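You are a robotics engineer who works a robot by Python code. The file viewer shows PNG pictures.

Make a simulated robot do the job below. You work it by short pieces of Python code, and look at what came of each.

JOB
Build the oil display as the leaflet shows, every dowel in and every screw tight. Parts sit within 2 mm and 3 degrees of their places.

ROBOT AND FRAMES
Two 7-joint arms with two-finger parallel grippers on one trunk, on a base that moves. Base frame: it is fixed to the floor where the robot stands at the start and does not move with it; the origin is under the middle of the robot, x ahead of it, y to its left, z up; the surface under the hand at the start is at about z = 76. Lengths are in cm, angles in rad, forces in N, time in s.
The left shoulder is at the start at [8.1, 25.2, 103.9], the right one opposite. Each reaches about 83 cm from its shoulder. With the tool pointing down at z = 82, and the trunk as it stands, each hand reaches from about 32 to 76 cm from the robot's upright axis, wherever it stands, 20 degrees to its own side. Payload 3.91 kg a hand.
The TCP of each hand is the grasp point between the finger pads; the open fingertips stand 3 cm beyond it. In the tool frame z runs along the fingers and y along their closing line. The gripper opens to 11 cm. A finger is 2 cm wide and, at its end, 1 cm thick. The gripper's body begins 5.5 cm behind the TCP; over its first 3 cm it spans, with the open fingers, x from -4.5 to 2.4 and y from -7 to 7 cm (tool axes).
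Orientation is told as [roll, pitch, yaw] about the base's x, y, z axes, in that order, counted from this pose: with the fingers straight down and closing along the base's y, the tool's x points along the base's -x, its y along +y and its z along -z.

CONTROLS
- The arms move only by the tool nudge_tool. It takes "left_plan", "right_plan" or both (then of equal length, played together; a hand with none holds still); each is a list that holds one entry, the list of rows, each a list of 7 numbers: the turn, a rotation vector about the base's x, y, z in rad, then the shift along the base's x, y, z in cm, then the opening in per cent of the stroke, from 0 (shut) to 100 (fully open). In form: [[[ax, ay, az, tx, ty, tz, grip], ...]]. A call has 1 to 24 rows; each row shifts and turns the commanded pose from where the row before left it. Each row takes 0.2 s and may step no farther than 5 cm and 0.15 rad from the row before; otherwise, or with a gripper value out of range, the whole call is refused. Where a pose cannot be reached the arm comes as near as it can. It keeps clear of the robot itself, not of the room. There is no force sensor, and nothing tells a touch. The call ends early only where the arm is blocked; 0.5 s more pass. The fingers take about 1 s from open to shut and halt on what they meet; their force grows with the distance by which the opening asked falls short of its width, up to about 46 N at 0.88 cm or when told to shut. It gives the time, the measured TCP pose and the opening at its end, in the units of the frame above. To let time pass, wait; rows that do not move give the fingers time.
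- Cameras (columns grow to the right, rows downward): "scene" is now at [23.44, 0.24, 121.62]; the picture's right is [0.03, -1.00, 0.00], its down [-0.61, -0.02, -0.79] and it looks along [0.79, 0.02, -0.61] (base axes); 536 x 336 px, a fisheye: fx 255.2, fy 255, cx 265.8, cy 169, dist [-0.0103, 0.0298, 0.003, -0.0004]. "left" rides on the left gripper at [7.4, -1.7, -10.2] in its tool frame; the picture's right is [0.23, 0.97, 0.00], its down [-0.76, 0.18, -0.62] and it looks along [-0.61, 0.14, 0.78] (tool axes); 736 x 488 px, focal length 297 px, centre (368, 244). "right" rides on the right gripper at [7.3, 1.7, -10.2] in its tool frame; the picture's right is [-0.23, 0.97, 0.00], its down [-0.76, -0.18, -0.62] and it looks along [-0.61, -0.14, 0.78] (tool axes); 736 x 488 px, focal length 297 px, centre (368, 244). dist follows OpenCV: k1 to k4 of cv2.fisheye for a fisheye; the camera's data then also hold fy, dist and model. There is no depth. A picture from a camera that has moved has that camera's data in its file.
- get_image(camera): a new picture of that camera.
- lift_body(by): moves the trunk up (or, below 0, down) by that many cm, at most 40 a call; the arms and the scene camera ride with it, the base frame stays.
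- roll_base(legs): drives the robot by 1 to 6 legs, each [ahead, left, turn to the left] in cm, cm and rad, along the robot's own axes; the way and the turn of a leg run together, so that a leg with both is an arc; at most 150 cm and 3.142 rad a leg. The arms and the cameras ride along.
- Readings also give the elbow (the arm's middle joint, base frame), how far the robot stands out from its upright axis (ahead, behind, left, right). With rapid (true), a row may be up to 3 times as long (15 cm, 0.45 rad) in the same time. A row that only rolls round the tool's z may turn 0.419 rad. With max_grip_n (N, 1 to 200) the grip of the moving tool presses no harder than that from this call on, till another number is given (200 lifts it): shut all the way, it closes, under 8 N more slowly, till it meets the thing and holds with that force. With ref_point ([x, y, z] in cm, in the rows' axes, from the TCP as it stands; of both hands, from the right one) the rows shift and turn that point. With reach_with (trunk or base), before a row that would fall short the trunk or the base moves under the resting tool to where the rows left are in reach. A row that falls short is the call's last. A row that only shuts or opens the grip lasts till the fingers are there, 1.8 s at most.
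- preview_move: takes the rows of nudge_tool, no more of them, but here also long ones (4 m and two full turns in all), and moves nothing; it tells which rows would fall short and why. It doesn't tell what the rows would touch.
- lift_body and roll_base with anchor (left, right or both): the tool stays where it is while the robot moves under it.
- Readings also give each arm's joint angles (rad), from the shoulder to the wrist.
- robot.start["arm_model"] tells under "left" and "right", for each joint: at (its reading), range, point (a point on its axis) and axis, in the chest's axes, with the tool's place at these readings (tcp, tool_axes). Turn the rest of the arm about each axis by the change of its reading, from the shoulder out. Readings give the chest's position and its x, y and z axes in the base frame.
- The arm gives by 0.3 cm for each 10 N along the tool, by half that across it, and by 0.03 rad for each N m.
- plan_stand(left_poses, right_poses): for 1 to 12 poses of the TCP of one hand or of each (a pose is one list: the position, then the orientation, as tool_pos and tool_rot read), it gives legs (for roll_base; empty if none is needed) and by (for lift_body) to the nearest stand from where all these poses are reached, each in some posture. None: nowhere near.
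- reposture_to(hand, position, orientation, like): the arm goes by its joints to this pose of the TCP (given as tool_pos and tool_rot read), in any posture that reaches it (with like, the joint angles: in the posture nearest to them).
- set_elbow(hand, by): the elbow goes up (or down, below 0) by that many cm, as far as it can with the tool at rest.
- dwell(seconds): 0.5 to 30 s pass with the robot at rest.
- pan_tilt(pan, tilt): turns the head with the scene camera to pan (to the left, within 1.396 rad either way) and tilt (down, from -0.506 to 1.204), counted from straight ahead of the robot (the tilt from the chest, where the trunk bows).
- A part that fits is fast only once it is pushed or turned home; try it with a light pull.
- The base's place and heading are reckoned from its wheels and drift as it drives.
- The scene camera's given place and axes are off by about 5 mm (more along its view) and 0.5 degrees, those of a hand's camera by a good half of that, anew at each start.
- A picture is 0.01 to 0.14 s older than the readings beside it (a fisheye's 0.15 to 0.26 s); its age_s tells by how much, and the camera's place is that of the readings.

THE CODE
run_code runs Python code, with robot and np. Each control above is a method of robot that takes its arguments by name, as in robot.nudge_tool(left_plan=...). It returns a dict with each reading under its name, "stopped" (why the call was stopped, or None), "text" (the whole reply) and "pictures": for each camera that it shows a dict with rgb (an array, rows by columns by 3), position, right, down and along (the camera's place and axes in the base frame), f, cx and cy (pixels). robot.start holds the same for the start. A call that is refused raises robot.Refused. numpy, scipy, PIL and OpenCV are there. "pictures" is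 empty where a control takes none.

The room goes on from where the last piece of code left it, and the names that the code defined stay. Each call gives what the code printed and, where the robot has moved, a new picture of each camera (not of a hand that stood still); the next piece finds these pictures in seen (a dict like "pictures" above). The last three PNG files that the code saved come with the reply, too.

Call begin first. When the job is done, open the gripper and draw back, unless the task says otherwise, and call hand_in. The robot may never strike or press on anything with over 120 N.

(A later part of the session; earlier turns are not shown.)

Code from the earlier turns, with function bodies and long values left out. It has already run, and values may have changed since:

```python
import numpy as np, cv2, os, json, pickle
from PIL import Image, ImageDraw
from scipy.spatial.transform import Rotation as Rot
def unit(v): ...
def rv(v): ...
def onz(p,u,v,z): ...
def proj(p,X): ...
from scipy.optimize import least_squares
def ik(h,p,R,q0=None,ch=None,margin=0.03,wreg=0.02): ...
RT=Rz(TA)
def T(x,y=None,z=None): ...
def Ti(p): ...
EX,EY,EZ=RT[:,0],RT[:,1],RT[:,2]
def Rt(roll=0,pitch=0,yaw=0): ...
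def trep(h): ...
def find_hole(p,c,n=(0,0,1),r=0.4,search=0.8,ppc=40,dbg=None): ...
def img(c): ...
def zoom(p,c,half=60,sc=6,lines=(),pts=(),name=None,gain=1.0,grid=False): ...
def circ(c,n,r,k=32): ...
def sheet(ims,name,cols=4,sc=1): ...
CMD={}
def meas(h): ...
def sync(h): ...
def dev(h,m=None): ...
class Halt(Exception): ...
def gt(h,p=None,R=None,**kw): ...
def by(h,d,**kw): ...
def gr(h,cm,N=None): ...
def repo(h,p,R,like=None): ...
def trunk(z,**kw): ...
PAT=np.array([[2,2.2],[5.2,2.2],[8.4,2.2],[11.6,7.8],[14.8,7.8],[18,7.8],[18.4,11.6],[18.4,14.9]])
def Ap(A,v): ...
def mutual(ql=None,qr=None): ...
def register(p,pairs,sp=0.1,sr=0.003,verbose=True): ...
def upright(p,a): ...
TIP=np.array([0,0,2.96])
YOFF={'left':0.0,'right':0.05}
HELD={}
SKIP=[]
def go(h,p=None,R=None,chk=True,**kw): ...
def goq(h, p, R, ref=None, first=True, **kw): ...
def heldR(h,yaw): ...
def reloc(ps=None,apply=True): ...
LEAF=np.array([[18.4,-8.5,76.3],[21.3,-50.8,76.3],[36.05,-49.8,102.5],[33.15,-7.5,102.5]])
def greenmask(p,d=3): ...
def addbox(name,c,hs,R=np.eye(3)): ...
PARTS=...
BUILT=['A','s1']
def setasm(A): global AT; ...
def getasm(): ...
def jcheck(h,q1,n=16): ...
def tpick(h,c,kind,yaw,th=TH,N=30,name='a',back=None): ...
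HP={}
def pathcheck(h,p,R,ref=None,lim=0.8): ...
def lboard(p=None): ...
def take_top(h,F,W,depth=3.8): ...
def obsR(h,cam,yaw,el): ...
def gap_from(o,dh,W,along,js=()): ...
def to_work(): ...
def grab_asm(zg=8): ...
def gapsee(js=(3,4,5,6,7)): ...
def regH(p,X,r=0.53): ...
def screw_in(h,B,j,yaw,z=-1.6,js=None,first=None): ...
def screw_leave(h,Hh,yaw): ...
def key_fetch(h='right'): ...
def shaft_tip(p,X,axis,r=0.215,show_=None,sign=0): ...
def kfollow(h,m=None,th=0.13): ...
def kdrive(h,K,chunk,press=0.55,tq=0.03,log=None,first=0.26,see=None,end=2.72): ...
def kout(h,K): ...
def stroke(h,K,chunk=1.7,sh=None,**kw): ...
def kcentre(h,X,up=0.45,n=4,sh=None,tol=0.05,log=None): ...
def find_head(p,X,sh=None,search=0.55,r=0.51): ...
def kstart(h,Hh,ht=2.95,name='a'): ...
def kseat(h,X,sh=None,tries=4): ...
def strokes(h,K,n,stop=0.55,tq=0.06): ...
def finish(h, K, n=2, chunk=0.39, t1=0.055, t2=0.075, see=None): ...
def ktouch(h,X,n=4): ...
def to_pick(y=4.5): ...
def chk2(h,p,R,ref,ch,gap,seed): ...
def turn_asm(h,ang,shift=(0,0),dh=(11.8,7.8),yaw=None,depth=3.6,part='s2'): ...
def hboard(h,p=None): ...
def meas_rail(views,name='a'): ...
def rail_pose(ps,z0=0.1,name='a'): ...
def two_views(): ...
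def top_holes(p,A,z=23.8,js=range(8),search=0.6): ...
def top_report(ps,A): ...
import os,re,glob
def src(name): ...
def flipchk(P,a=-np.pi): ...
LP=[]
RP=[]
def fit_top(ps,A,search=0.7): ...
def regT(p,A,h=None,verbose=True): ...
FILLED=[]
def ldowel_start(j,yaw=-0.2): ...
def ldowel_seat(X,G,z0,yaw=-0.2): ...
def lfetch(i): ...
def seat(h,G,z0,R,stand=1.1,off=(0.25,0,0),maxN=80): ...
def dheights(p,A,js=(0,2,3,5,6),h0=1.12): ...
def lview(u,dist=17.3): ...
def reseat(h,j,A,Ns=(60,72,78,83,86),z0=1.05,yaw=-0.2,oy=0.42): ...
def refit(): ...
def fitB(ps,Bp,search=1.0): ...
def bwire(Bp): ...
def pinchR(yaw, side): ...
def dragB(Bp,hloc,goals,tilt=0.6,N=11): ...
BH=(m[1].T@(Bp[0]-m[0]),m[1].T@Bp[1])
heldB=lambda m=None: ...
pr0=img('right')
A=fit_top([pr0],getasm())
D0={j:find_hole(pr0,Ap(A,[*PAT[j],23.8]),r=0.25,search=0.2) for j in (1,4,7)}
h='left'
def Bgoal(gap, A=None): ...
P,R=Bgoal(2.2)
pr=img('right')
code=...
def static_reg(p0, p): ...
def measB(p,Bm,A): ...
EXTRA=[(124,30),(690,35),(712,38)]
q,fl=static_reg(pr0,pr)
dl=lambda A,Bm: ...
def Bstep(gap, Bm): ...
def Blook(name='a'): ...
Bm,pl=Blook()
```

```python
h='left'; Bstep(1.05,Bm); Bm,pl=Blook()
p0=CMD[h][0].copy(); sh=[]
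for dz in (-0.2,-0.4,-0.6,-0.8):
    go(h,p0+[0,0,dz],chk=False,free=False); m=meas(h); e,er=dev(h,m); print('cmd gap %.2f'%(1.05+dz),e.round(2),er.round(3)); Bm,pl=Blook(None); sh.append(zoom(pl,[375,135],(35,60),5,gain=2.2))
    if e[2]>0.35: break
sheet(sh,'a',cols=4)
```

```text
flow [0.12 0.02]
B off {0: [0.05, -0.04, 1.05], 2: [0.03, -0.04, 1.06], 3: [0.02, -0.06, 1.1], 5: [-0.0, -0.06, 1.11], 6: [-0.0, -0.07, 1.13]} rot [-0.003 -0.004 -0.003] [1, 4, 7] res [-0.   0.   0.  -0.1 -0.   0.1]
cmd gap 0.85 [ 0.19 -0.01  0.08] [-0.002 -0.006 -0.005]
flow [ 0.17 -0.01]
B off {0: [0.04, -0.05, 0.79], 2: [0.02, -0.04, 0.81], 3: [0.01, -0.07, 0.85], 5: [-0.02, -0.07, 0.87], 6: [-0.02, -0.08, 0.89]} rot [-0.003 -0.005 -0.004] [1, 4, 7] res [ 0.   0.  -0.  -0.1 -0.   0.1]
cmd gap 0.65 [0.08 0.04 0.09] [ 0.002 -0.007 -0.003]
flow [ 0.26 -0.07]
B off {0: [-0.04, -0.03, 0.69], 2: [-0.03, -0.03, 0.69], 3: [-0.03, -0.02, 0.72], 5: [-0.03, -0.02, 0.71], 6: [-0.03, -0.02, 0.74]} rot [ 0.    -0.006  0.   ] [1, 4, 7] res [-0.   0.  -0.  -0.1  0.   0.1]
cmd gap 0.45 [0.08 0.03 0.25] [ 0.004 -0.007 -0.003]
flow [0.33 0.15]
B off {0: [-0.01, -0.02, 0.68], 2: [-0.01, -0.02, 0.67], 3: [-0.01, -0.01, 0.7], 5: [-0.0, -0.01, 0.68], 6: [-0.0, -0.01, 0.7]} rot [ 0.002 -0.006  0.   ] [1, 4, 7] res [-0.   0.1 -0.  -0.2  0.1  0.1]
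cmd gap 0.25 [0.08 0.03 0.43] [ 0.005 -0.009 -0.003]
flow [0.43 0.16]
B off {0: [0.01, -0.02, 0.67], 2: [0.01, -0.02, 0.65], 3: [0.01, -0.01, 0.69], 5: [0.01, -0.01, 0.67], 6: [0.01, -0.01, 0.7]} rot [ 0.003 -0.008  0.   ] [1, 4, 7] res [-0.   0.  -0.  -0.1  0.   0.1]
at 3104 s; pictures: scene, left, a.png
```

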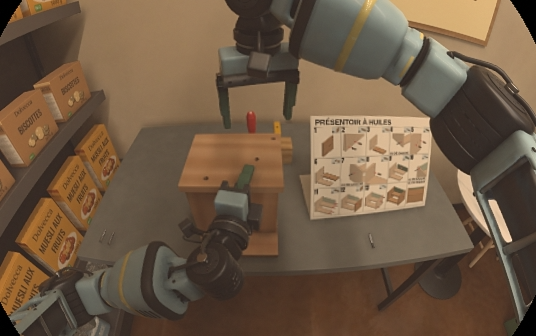

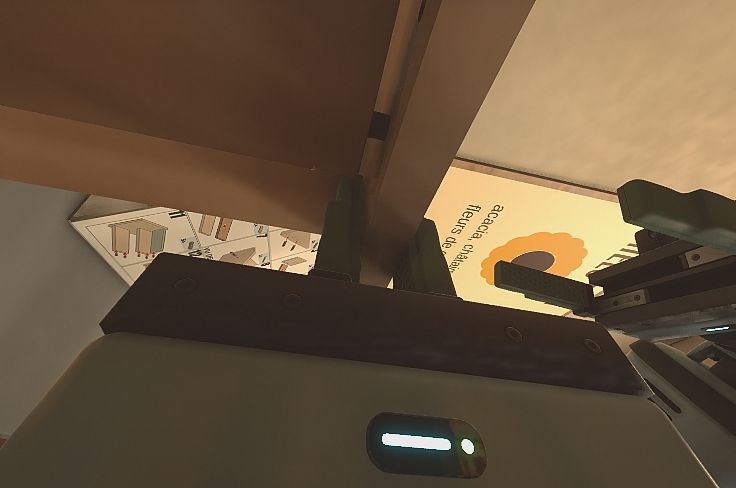

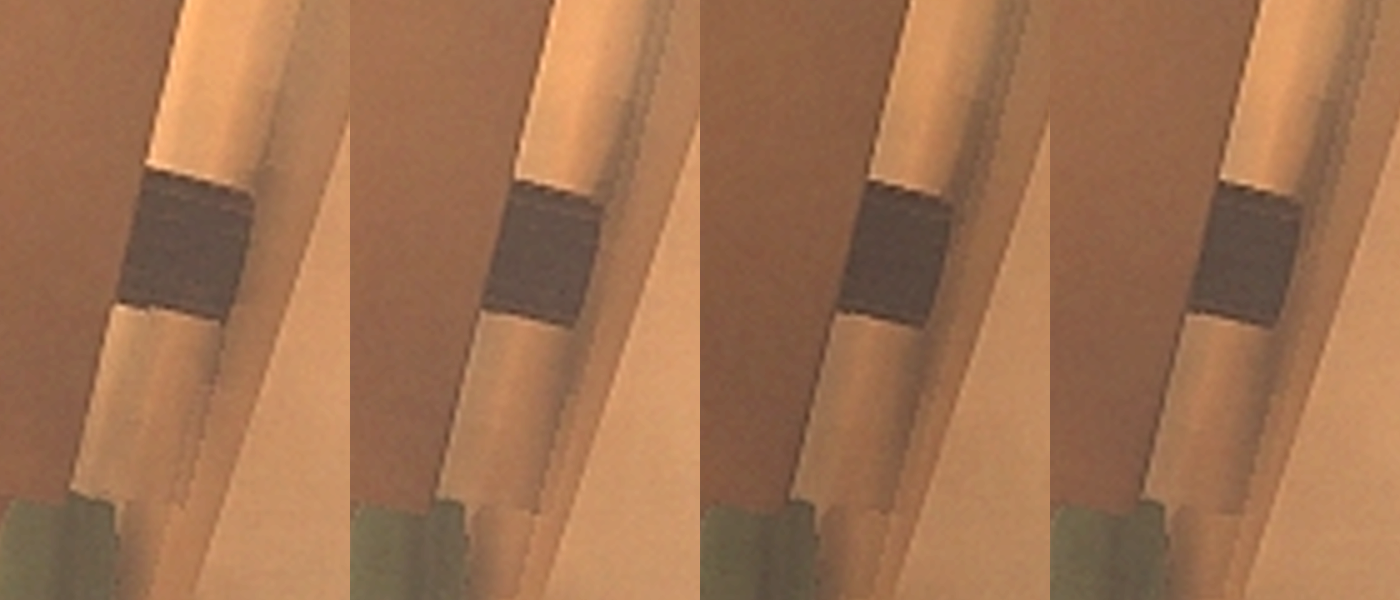

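```python
h='left'
for dz in (-1.05,-1.25):
    go(h,p0+[0,0,dz],chk=False,free=False); m=meas(h); e,er=dev(h,m); print('cmd gap %.2f'%(1.05+dz),e.round(2),er.round(3)); Bm,pl=Blook(None)
m=meas(h); go(h,m[0],m[1],chk=False,free=False); print(dev(h,meas(h)))
gr(h,2.2); gr(h,3.4); HP.pop('left'); SKIP[:]=list(PARTS); f=RT.T@CMD[h][1][:,2]; by(h,-f*4,step=1.5,free=False); by(h,-f*4,step=2); SKIP[:]=[]
pl=img('left'); pr=img('right'); zoom(pl,[368,150],(120,150),3,gain=2,name='a'); trep(h)
BUILT.append('B'); setasm(getasm())
```

```text
cmd gap 0.00 [ 0.06 -0.01  0.74] [ 0.005 -0.012 -0.002]
flow [0.47 0.26]
B off {0: [0.03, -0.06, 0.63], 2: [0.02, -0.06, 0.61], 3: [0.02, -0.06, 0.66], 5: [0.02, -0.06, 0.64], 6: [0.02, -0.06, 0.68]} rot [ 0.003 -0.011 -0.   ] [1, 4, 7] res [ 0.1 -0.  -0.1 -0.  -0.   0.2]
cmd gap -0.20 [0.04 0.07 0.89] [ 0.004 -0.015 -0.002]
flow [0.58 0.4 ]
B off {0: [0.02, -0.05, 0.6], 2: [0.02, -0.05, 0.58], 3: [0.02, -0.06, 0.64], 5: [0.02, -0.06, 0.62], 6: [0.02, -0.06, 0.67]} rot [ 0.003 -0.014 -0.   ] [1, 4, 7] res [ 0.1  0.  -0.1 -0.1 -0.   0.2]
(array([ 0.014, -0.034, -0.011]), array([-0.001,  0.004, -0.001]))
left T [  0.449  10.122 102.81 ] [ 1.584  0.004 -1.778] gap 3.38 q [0.974, 0.503, -1.314, 2.323, -0.757, -1.391, -0.33] elb [-19.721  43.85   94.49 ] t 3109.1
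at 3109 s; pictures: scene, left, a.png
```

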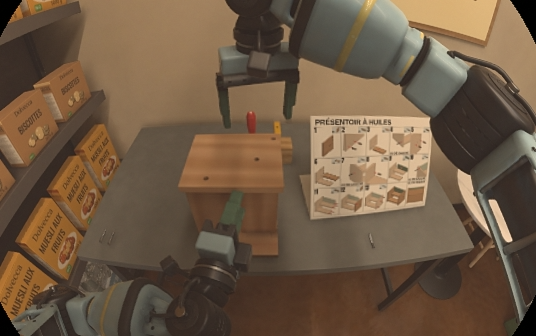

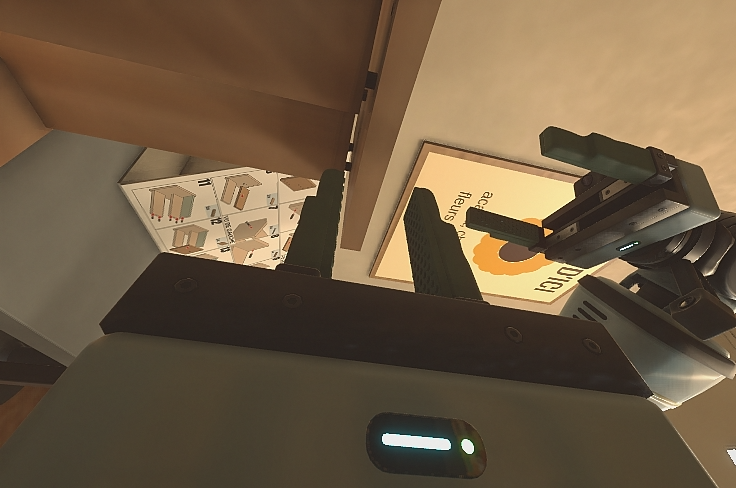

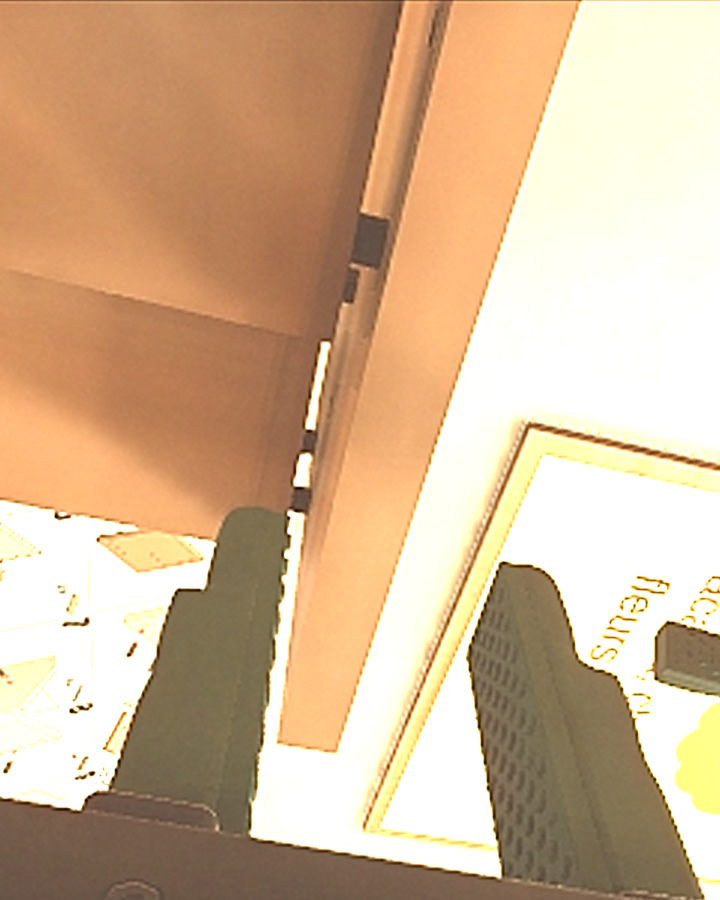

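```python
code=r'''
def pressB(d,hh,Ns=(30,55,70,80),gap=0.6,h='right',yaw=0.25,pitch=-0.03):
    A=getasm(); G=Ap(A,[d,hh,25.4]); R=Rt(0,pitch,yaw); ref=TIP+[0,YOFF[h],0]; SKIP[:]=list(PARTS); gr(h,0,N=200)
    go(h,G+[0,0,gap+1.2],R,ref=ref); go(h,G+[0,0,gap+0.2],ref=ref,chk=False); log=[]; zc=gap
    try:
        for N in Ns:
            z=zc-N*0.03; go(h,G+[0,0,z],ref=ref,free=False,chk=False); m=meas(h); X=m[0]+m[1]@ref-G; log.append('%.2f@%dN'%(X[2],(X[2]-z)/0.03)); zc=0.3*zc+0.7*X[2]
        print((d,hh),' '.join(log),(X@RT)[:2].round(2)); go(h,G+[0,0,gap+0.5],ref=ref,free=False,chk=False,step=4)
    except Halt: print((d,hh),log); sync(h)
    go(h,G+[0,0,gap+1.2],R,ref=ref,free=False,chk=False); SKIP[:]=[]; return X[2]
def gapview(name=None):
    p=img('left'); A=getasm(); a=upright(p,zoom(p,Ap(A,[9,4,24]),(45,125),4,gain=1.7))
    if name: Image.fromarray(a).save(name+'.png')
    return a
'''
open('h33.py','a').write(code); exec(code)
gt('left',[-1,15,103.1],pinchR(-0.2,1)); g0=gapview(); pressB(11.7,6.3); g1=gapview(); sheet([g0,g1],'a',cols=1)
```

```text
(11.7, 6.3) 0.54@27N 0.50@53N 0.43@67N 0.39@77N [-0.06  0.05]
at 3117 s; pictures: scene, right, left, a.png
```

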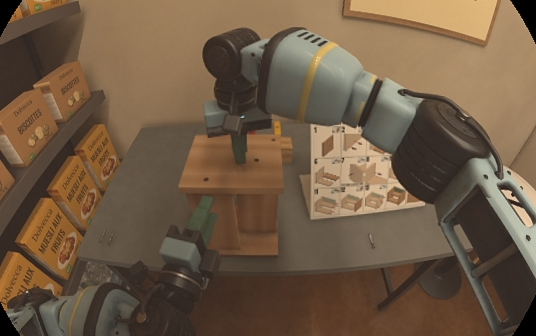

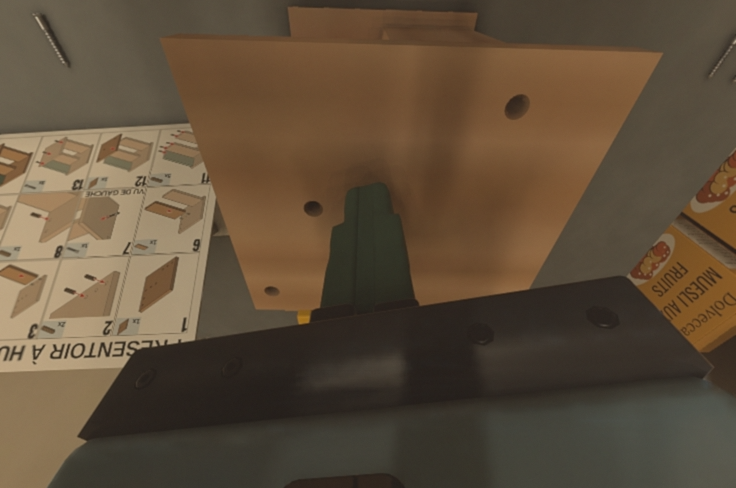

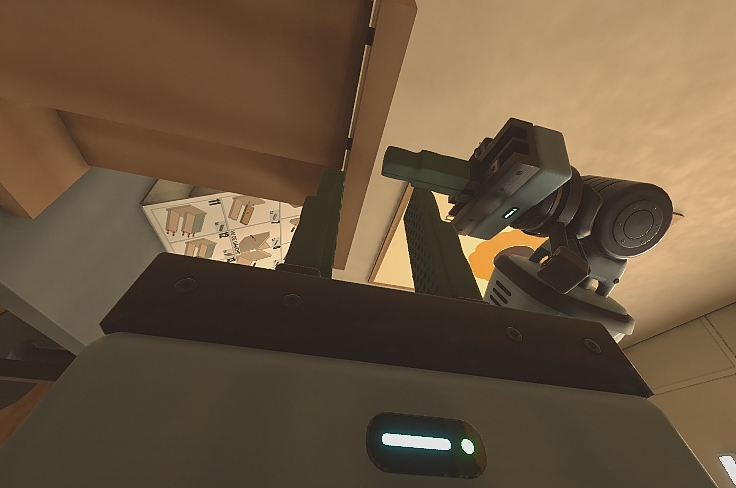

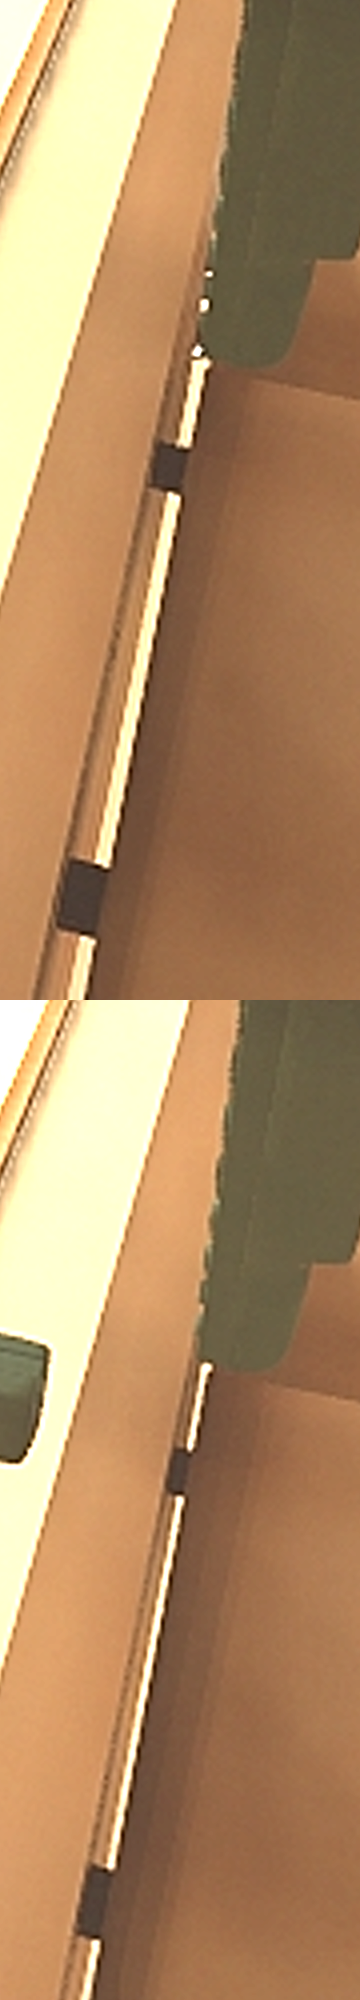

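```python
sh=[]
for d,hh in [(4.6,3.0),(17.6,9.6),(7.0,3.0),(15.5,7.9)]:
    pressB(d,hh,Ns=(40,65,80),gap=0.38); sh.append(gapview())
sheet(sh,'a',cols=4)
```

```text
(4.6, 3.0) 0.28@36N 0.21@61N 0.10@75N [-0.09 -0.07]
(17.6, 9.6) 0.29@37N 0.22@61N 0.18@77N [ 0.01 -0.1 ]
(7.0, 3.0) 0.15@32N 0.16@63N 0.13@78N [-0.13  0.02]
(15.5, 7.9) 0.16@32N 0.16@62N 0.16@79N [-0.02 -0.  ]
at 3139 s; pictures: scene, right, a.png
```

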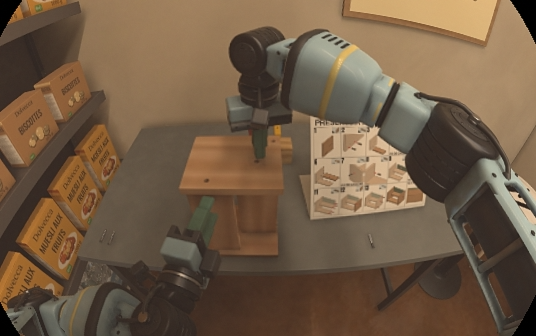

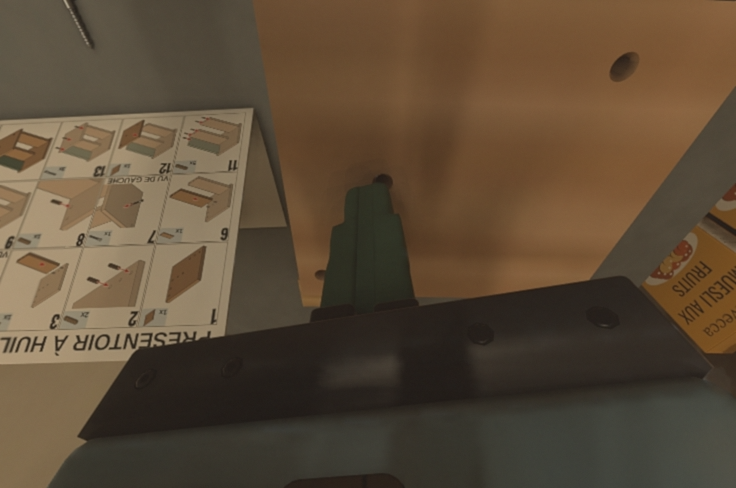

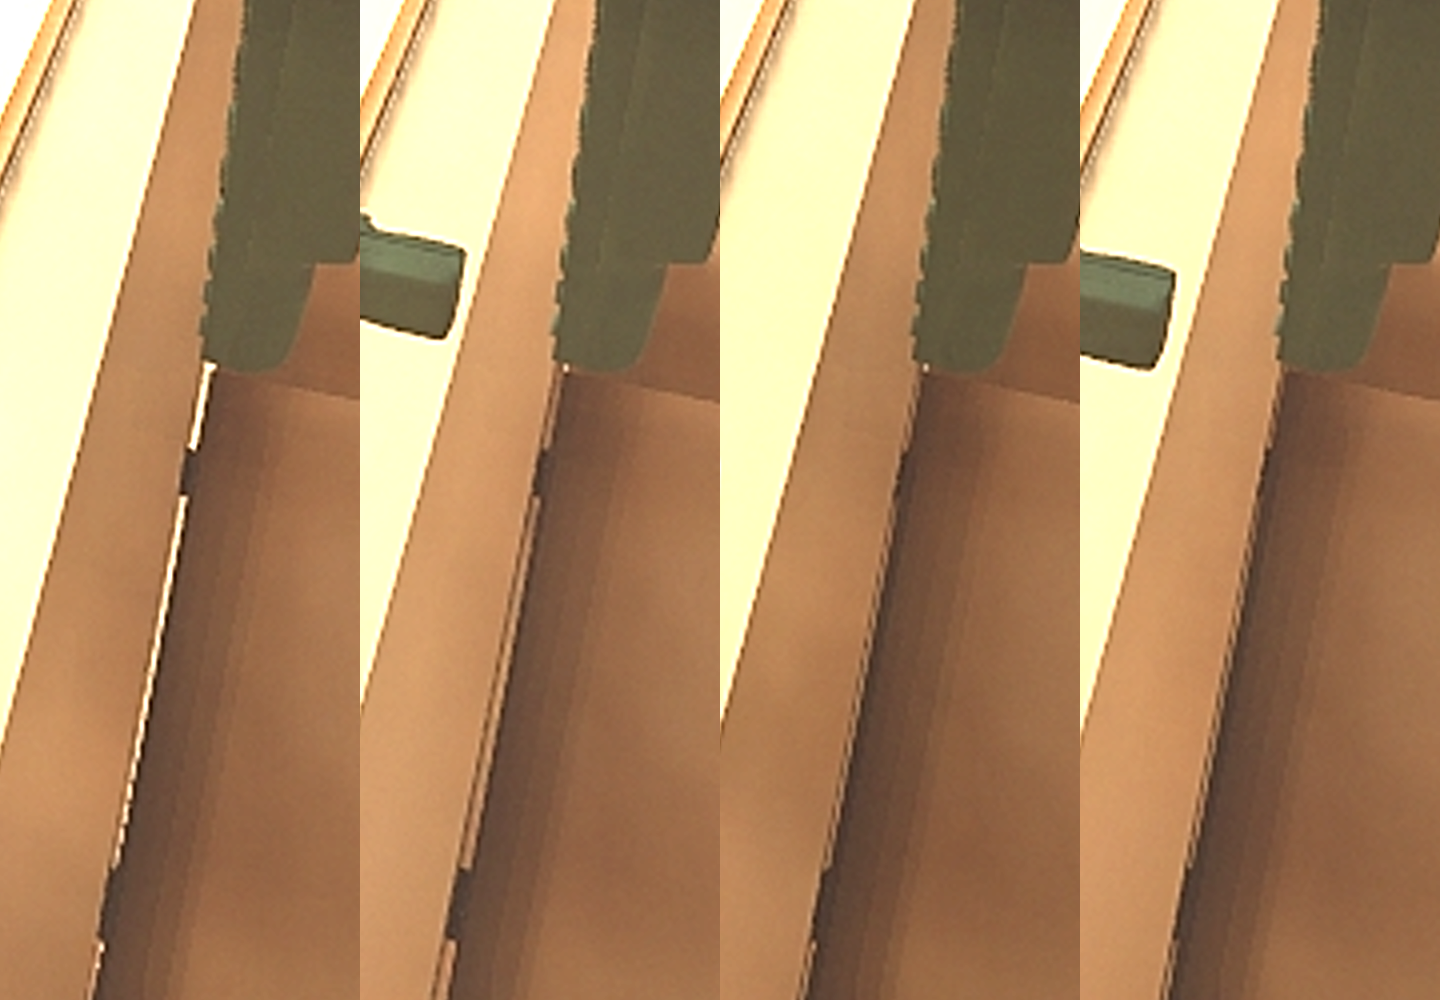

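```python
sh=[]
for d,hh in [(3.4,2.6),(18.0,11.6),(8.0,2.5),(17.6,7.9),(11.6,7.6)]:
    pressB(d,hh,Ns=(55,80),gap=0.15); sh.append(gapview())
sheet(sh[1:],'a',cols=4)
```

```text
DEV right [ 0.361 -0.673  0.111] [-0.005 -0.     0.004] ["right hand out of reach, approached as far as the arm can: row 4 (row 4: the arm would meet the robot's body; short by 0.7 cm and 0.0 rad)"]
right T [  9.144  17.277 107.42 ] [-0.005 -0.029  0.254] gap 0.0 q [2.012, -0.278, -1.436, 0.831, 1.531, -1.689, 0.833] elb [ -8.129  -8.227 122.28 ] t 3141.3
Traceback (most recent call last):
  File "code290", line 3, in <module>
    pressB(d,hh,Ns=(55,80),gap=0.15); sh.append(gapview())
    ~~~~~~^^^^^^^^^^^^^^^^^^^^^^^^^^
Halt
at 3141 s; pictures: scene, right
```

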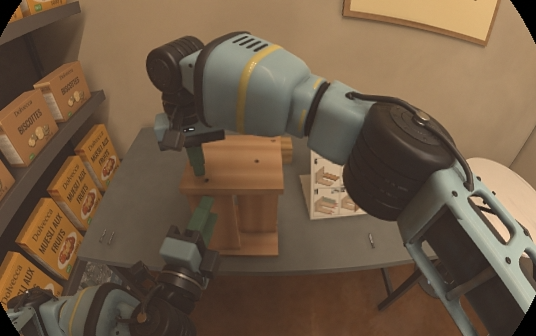

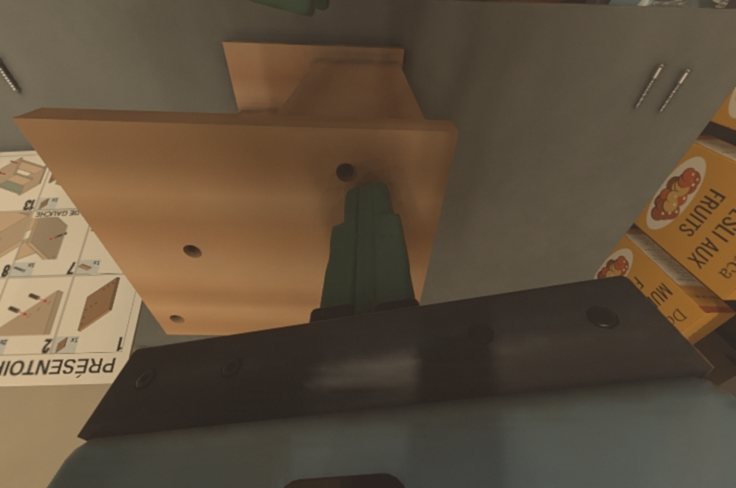

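```python
sync('right'); sh=[]
for d,hh in [(4.8,2.6),(18.0,11.6),(7.5,2.5),(17.6,7.9),(11.6,7.6)]:
    pressB(d,hh,Ns=(55,80),gap=0.15); sh.append(gapview())
sheet(sh[1:],'a',cols=4)
```

```text
(4.8, 2.6) 0.11@53N 0.06@77N [-0.03  0.06]
(18.0, 11.6) 0.18@55N 0.09@77N [ 0.04 -0.03]
(7.5, 2.5) 0.13@54N 0.11@79N [-0.12  0.02]
(17.6, 7.9) 0.08@52N 0.08@79N [-0.1   0.05]
(11.6, 7.6) 0.09@53N 0.02@76N [-0.   -0.08]
at 3164 s; pictures: scene, right, a.png
```

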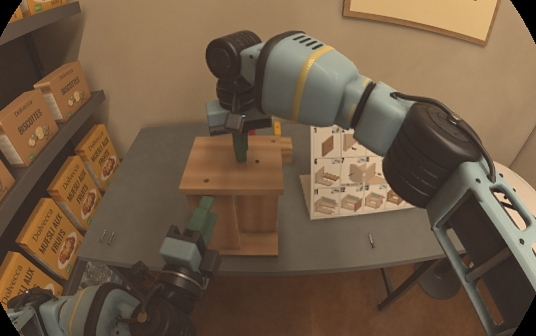

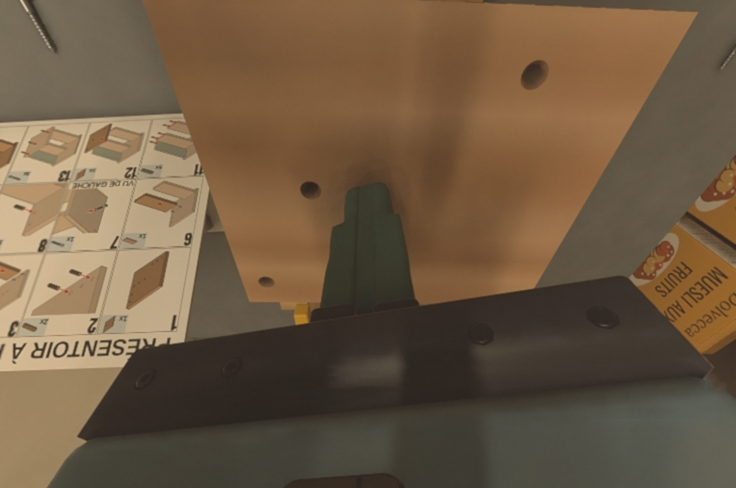

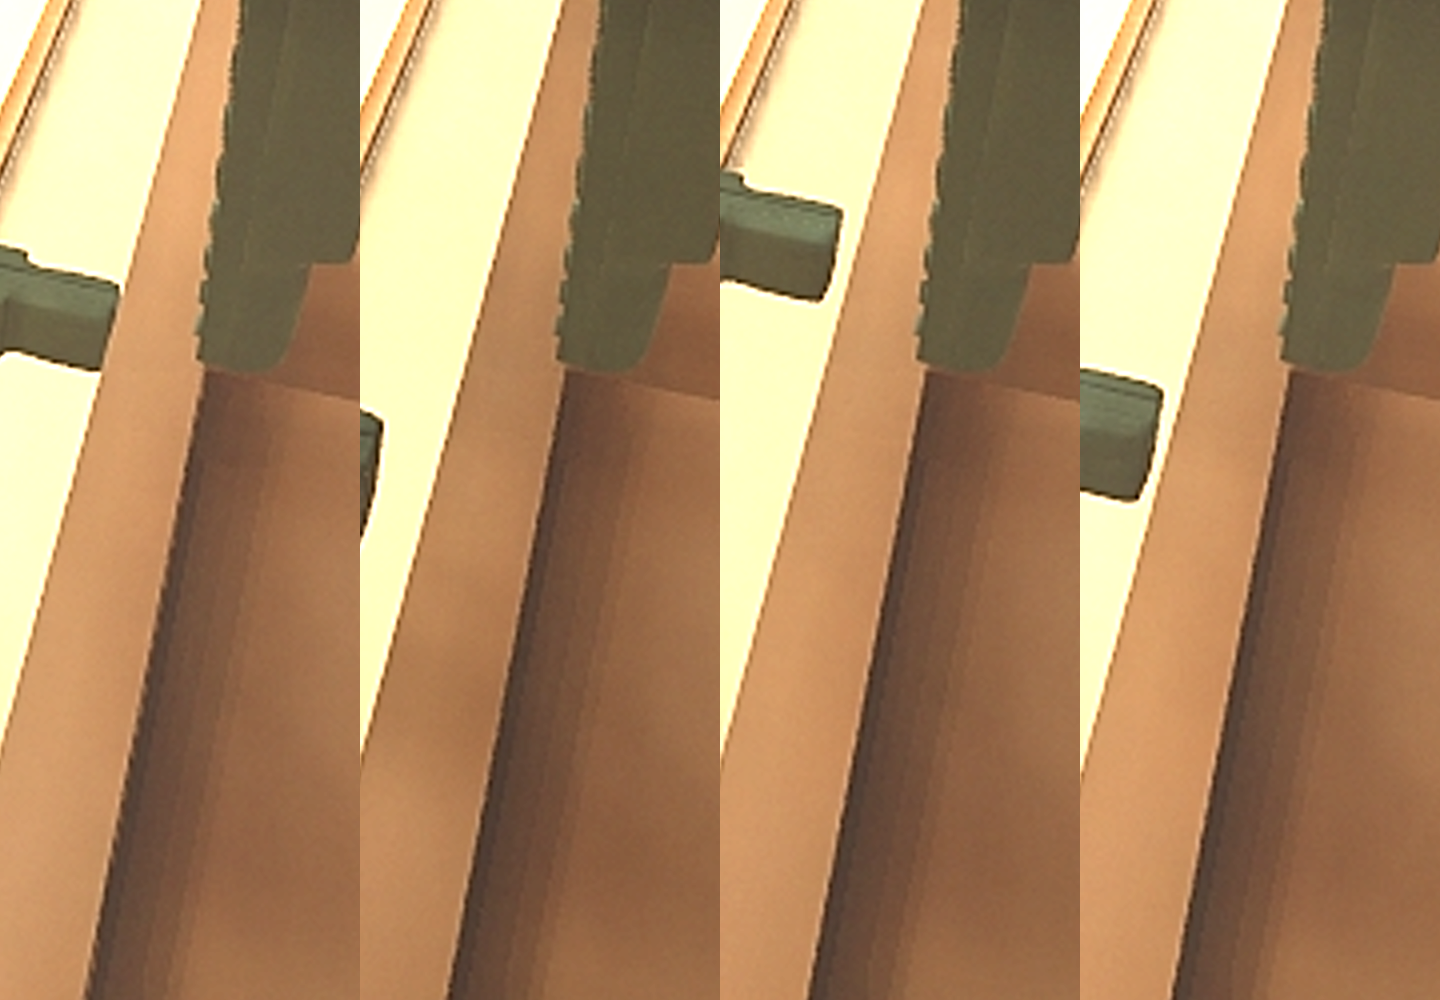

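```python
by('right',[0,0,6]); gt('right',[10,-8,116],Rt(0,-0.3,0.1)); gt('right',[8,-22,113],Rt(0,-0.35,0))
h='left'; gt(h,[-1,26,102]); gt(h,[2,36,101]); gt(h,[12,39,102])
R=Rt(0,-0.35,0); q,e=ik(h,T(9,39,106),R,[2.0,0.9,-1.3,2.0,1.5,-1.7,1.0]); c=jcheck(h,q); print(q.round(2),e,c)
if c[0]<3: raise Halt()
repo(h,T(9,39,106),R,like=q); trunk(112.6); trep('left'); trep('right'); reloc()
```

```text
[ 1.87  1.12 -1.36  1.92  1.34 -1.48  0.81] 1.0257613841901632e-05 (7.2, 'store', 'upper', np.float64(0.0))
chest [-38.453   5.567 112.61 ]
left T [ 8.981 38.99  98.93 ] [-0.004 -0.349  0.002] gap 3.38 q [1.503, 1.016, -0.686, 1.991, 1.187, -1.787, 0.752] elb [-18.38   57.392 103.44 ] t 3177.5
right T [  8.027 -22.028 105.89 ] [ 0.001 -0.348  0.003] gap 0.0 q [1.782, 0.81, -0.801, 1.958, 1.264, -1.96, 0.897] elb [-13.803 -42.904 106.62 ] t 3177.5
reloc [-0.093  0.018  0.001] 840 med 0.29
at 3178 s; pictures: scene, right, left
```

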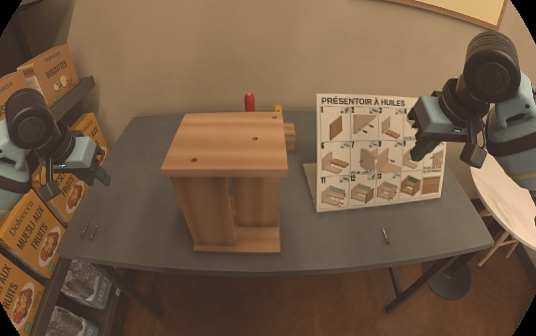

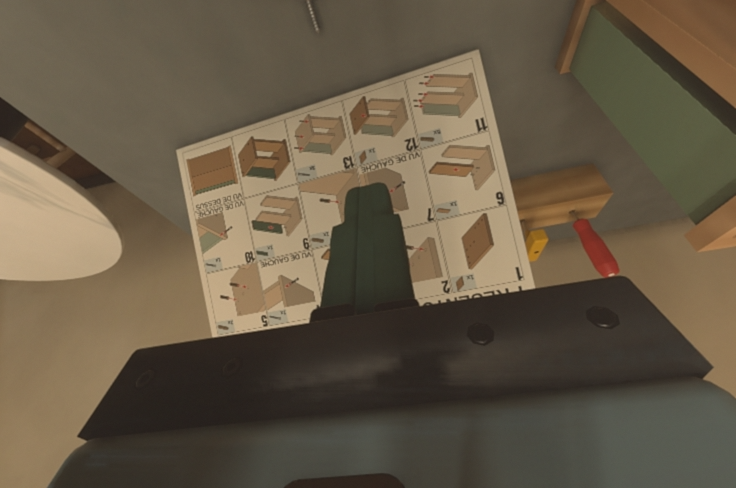

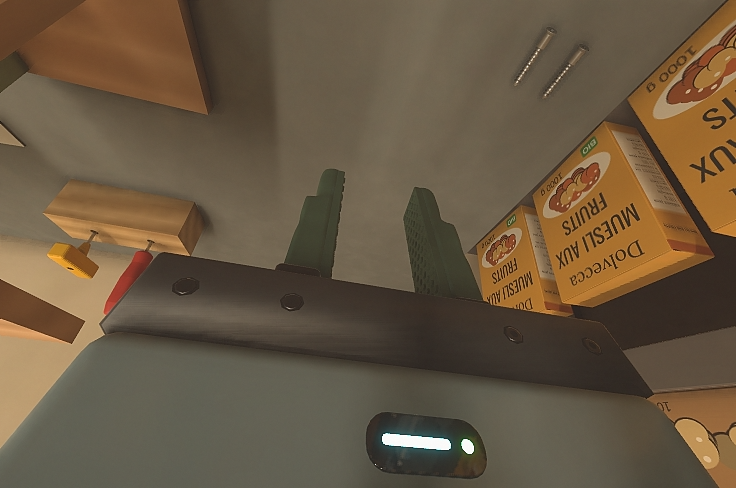

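```python
h='right'; gt(h,[2,-25,97],Rt(0,-0.35,0)); tpick(h,RP[1][1],'s',0.0); print(HELD[h]); trep(h)
```

```text
{'c': array([  9.377, -25.879,  76.4  ]), 'yaw': np.float64(0.025), 'score': np.float32(0.337)}
gap 0.53 0.54
{'kind': 's', 'tip': array([1.981, 0.05 , 5.524]), 'ut': array([0.66 , 0.   , 0.751])}
right T [  6.271 -25.806  82.69 ] [ 0.003  0.831 -3.116] gap 0.54 q [1.374, 1.204, -1.326, 2.217, 0.321, -1.014, -1.857] elb [-26.36  -49.871 102.21 ] t 3188.2
at 3188 s; pictures: scene, right, a.png
```

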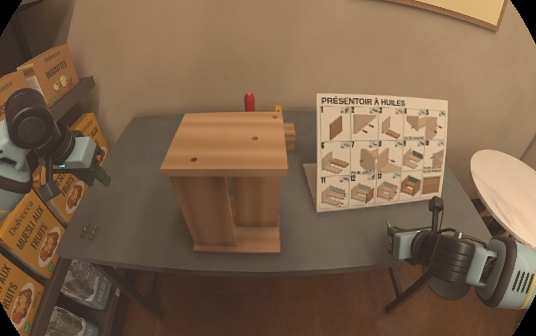

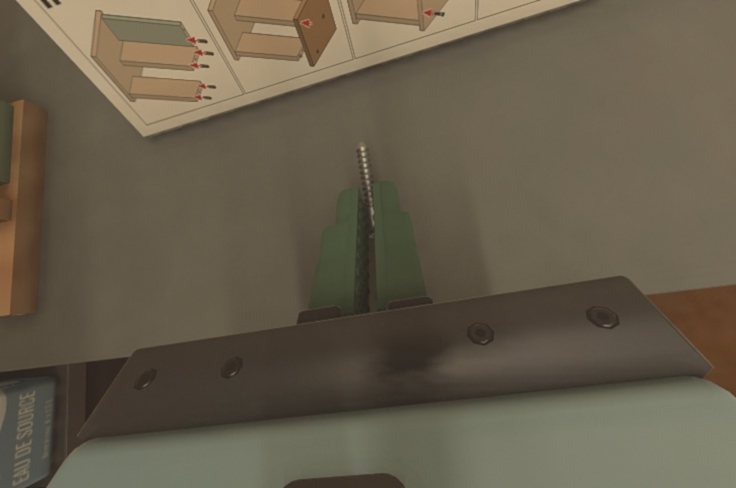

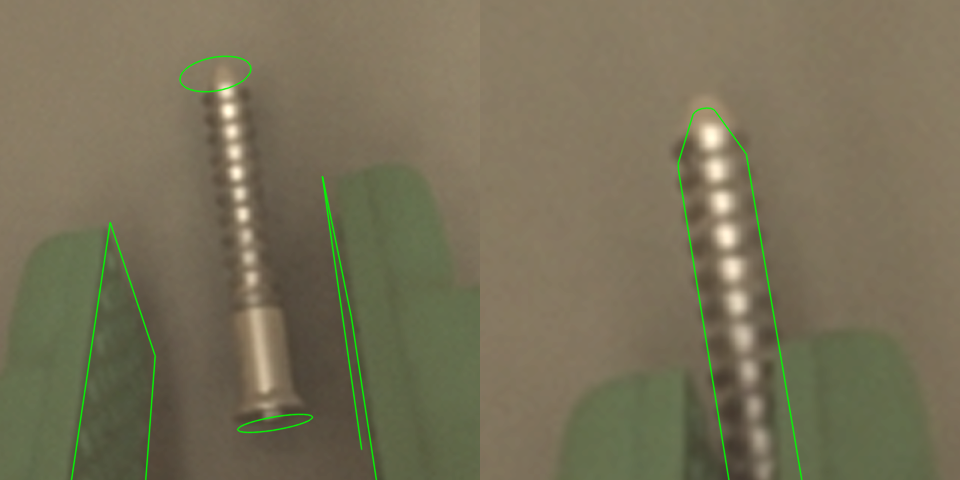

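```python
h='right'; HELD[h]['tip']=HELD[h]['tip']+0.13*HELD[h]['ut']; A=getasm()
gt(h,[8,-28,90]); gt(h,[14,-19,104]); goq(h,T(16,-12,114),heldR(h,0.2))
H7,B7,G,o=screw_in(h,A,7,0.2,z=25.4,js=[7,4,1],first=[(T(12,2,116),Rt(0,-0.45,0.2))]); trep(h)
```

```text
out [ 0.08 -0.04  0.01] [ 0.001  0.001 -0.001] [4, 7, 7, 7] rms px 0.47
[ 21.066   2.846 103.014]
 move [ 0.02  0.02 -0.73]
 move [-0.04 -0.02 -0.34]
 rest [-0.025  0.01   0.588]
  cmd -0.20 at -0.17  1 N [-0.12  0.07];  cmd -0.55 at -0.43  5 N [-0.   0.1];  cmd -0.90 at -0.86  1 N [-0.03 -0.01];  cmd -1.30 at -1.15  6 N [-0.1  0. ];  cmd -1.70 at -1.47  10 N [-0.13 -0.03];
  cmd -1.70 at -1.61  3 N [-0.03 -0.02];  cmd -2.00 at -1.76  11 N [-0.1   0.03];
right T [ 18.804   2.392 106.81 ] [ 0.003 -0.724  0.198] gap 0.54 q [2.072, 0.307, -1.306, 1.604, 0.962, -1.463, 1.025] elb [ -4.97  -27.538 112.89 ] t 3208.7
at 3209 s; pictures: scene, right, b.png
```

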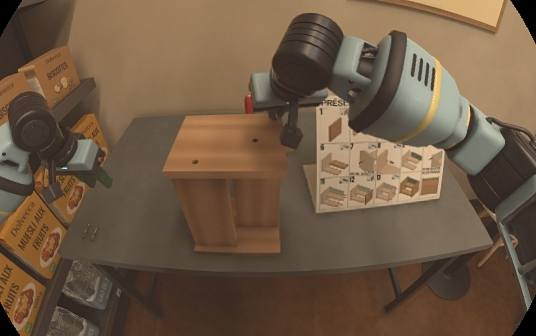

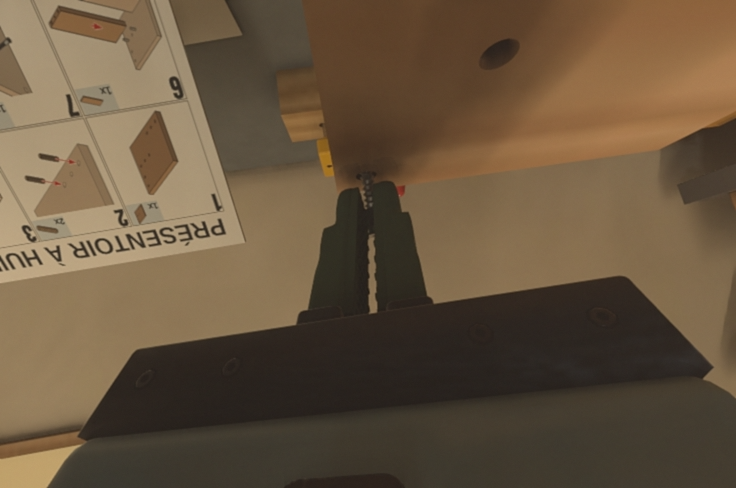

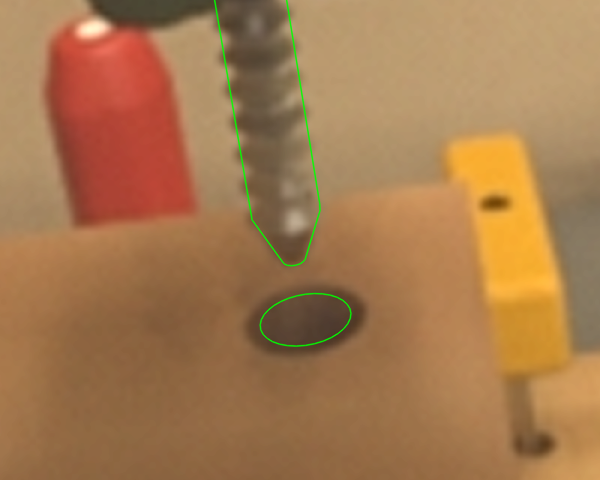

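```python
h='right'; screw_leave(h,H7,0.2); os.replace('a.png','c.png'); addbox('scr7',Ti(H7)+[0,0,1.7],[0.6,0.6,1.8])
gt(h,[12,-8,116]); gt(h,[8,-22,109],Rt(0,-0.35,0))
h='left'; gt(h,[7,46,96],Rt(0,-0.35,0)); tpick(h,LP[4][1],'s',0.0); print(HELD[h]); trep(h)
```

```text
{'c': array([ 9.934, 52.697, 76.4  ]), 'yaw': np.float64(3.025), 'score': np.float32(0.257)}
gap 0.56 0.56
{'kind': 's', 'tip': array([1.981, 0.   , 5.524]), 'ut': array([0.66 , 0.   , 0.751])}
left T [ 6.869 52.999 82.69 ] [-0.003  0.839  3.021] gap 0.56 q [1.028, 1.573, -1.049, 1.955, 0.618, -0.375, -2.204] elb [-32.605  64.045 110.08 ] t 3225.9
at 3226 s; pictures: scene, right, left, c.png, a.png
```

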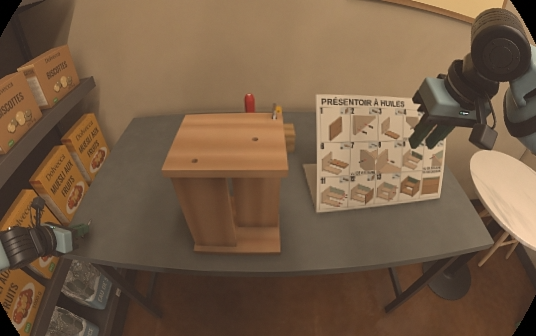

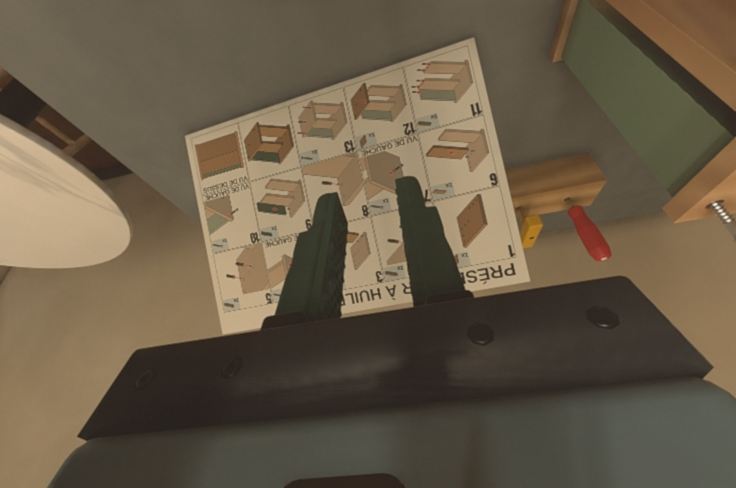

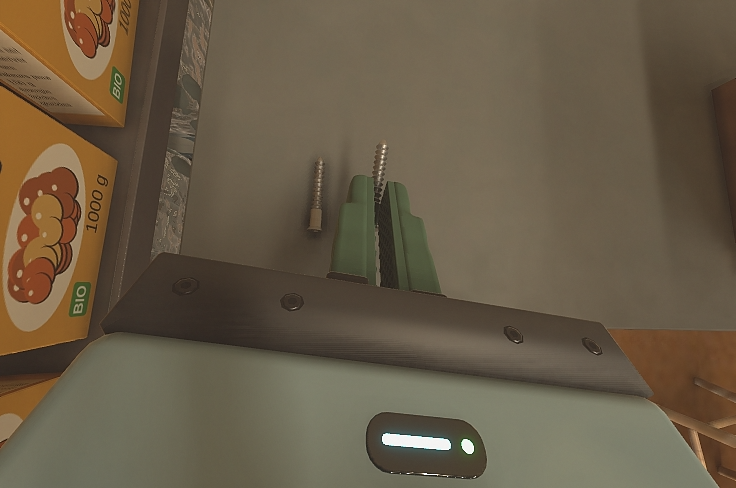

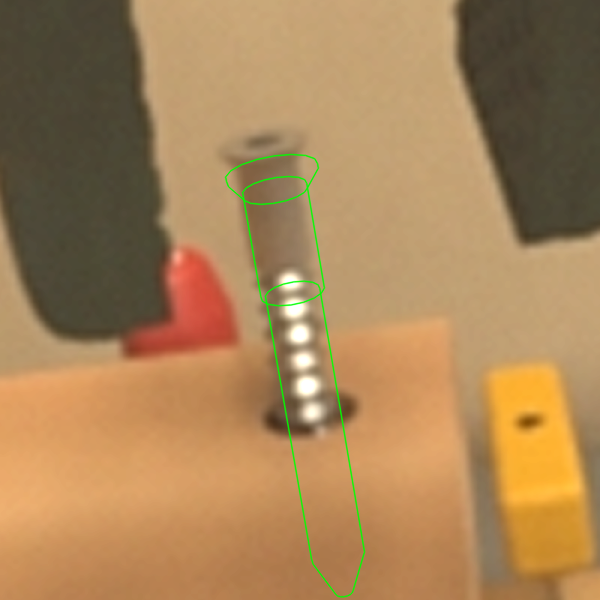

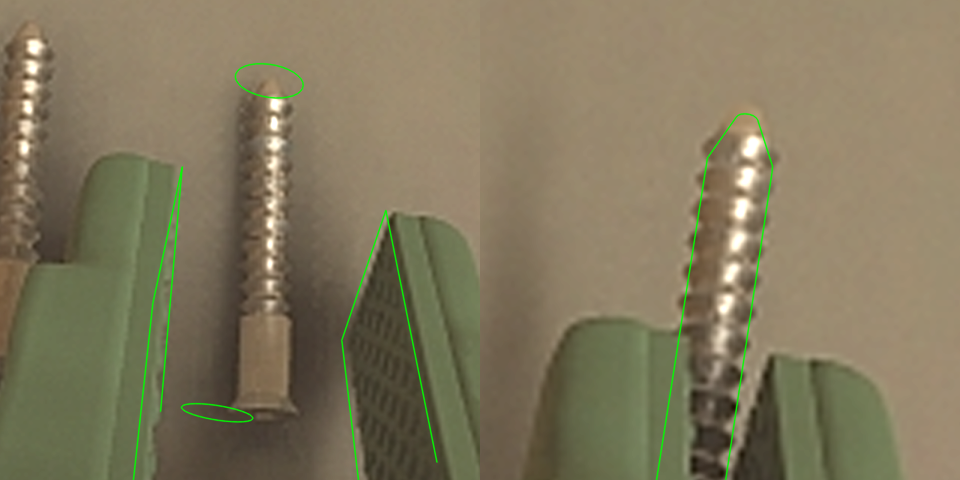

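```python
h='left'; HELD[h]['tip']=HELD[h]['tip']+0.08*HELD[h]['ut']; A=getasm()
def lscrew(j,yaw=-0.2):
    gt(h,[9,48,89]); gt(h,[12,40,96]); gt(h,[17,36,106]); goq(h,T(16,30,115),heldR(h,yaw))
    return screw_in(h,A,j,yaw,z=25.4,js=[j]+[k for k in (4,1) if k!=j and k not in SCR],first=[(T(8,15,116),Rt(0,-0.45,yaw))])
SCR=[7]; H4,B4,G,o=lscrew(4); trep(h)
```

```text
out [ 0.04 -0.03  0.06] [-0.002 -0.001  0.003] [4, 1, 4, 4, 4, 1] rms px 0.89
[ 13.964   6.527 103.061]
 move [-0.18 -0.05 -0.68]
 move [ 0.02 -0.05 -0.45]
 rest [-0.013 -0.069  0.525]
  cmd -0.20 at -0.27  -2 N [0.11 0.04];  cmd -0.55 at -0.52  1 N [0.09 0.03];  cmd -0.90 at -0.87  1 N [0.21 0.08];  cmd -1.30 at -1.31  0 N [ 0.18 -0.  ];  cmd -1.70 at -1.74  -1 N [0.13 0.04];  cmd -2.00 at -1.84  7 N [0.06 0.  ];  cmd -2.30 at -1.88  18 N [0.07 0.07];
left T [ 11.716   6.993 106.69 ] [ 0.001 -0.727 -0.197] gap 0.57 q [2.142, 0.377, -1.386, 1.892, 1.0, -1.567, 1.295] elb [ -4.057  39.556 114.64 ] t 3241.6
at 3242 s; pictures: scene, left, b.png
```

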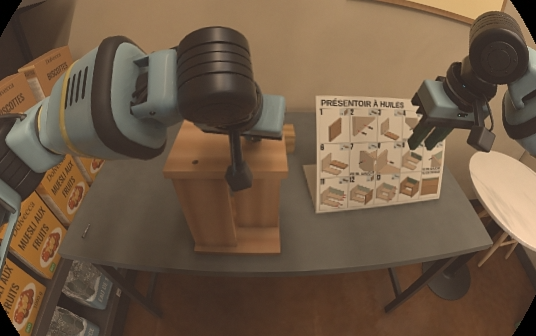

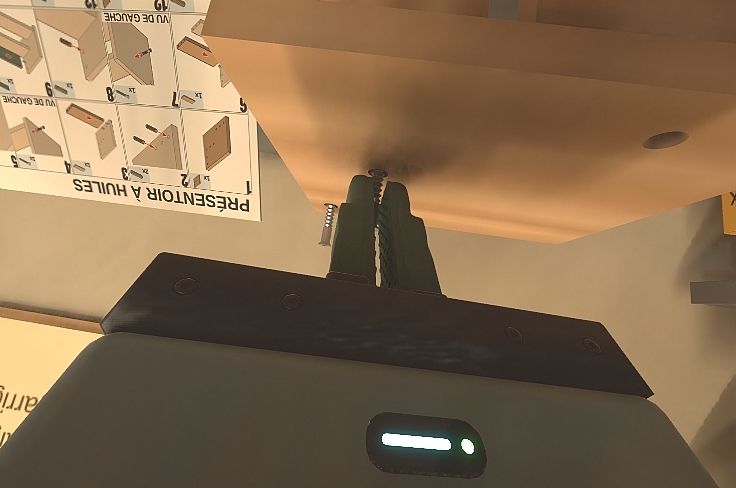

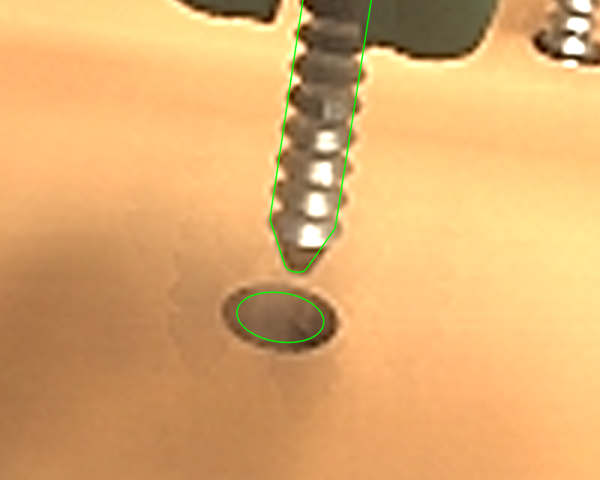

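```python
h='left'; screw_leave(h,H4,-0.2); os.replace('a.png','c.png'); addbox('scr4',Ti(H4)+[0,0,1.7],[0.6,0.6,1.8]); SCR.append(4)
gt(h,[11,22,115],Rt(0,-0.6,-0.1)); gt(h,[12,37,110],Rt(0,-0.35,0)); gt(h,[7,48,96]); tpick(h,LP[5][1],'s',0.0); print(HELD[h]); trep(h)
```

```text
{'c': array([10.435, 56.101, 76.4  ]), 'yaw': np.float64(3.0), 'score': np.float32(0.244)}
gap 0.55 0.55
{'kind': 's', 'tip': array([1.981, 0.   , 5.524]), 'ut': array([0.66 , 0.   , 0.751])}
left T [ 7.447 56.606 82.73 ] [0.    0.836 3.   ] gap 0.55 q [1.536, 1.581, -1.548, 1.838, 0.944, -0.283, -2.555] elb [-33.039  63.759 110.12 ] t 3261.1
at 3261 s; pictures: scene, left, c.png, a.png
```

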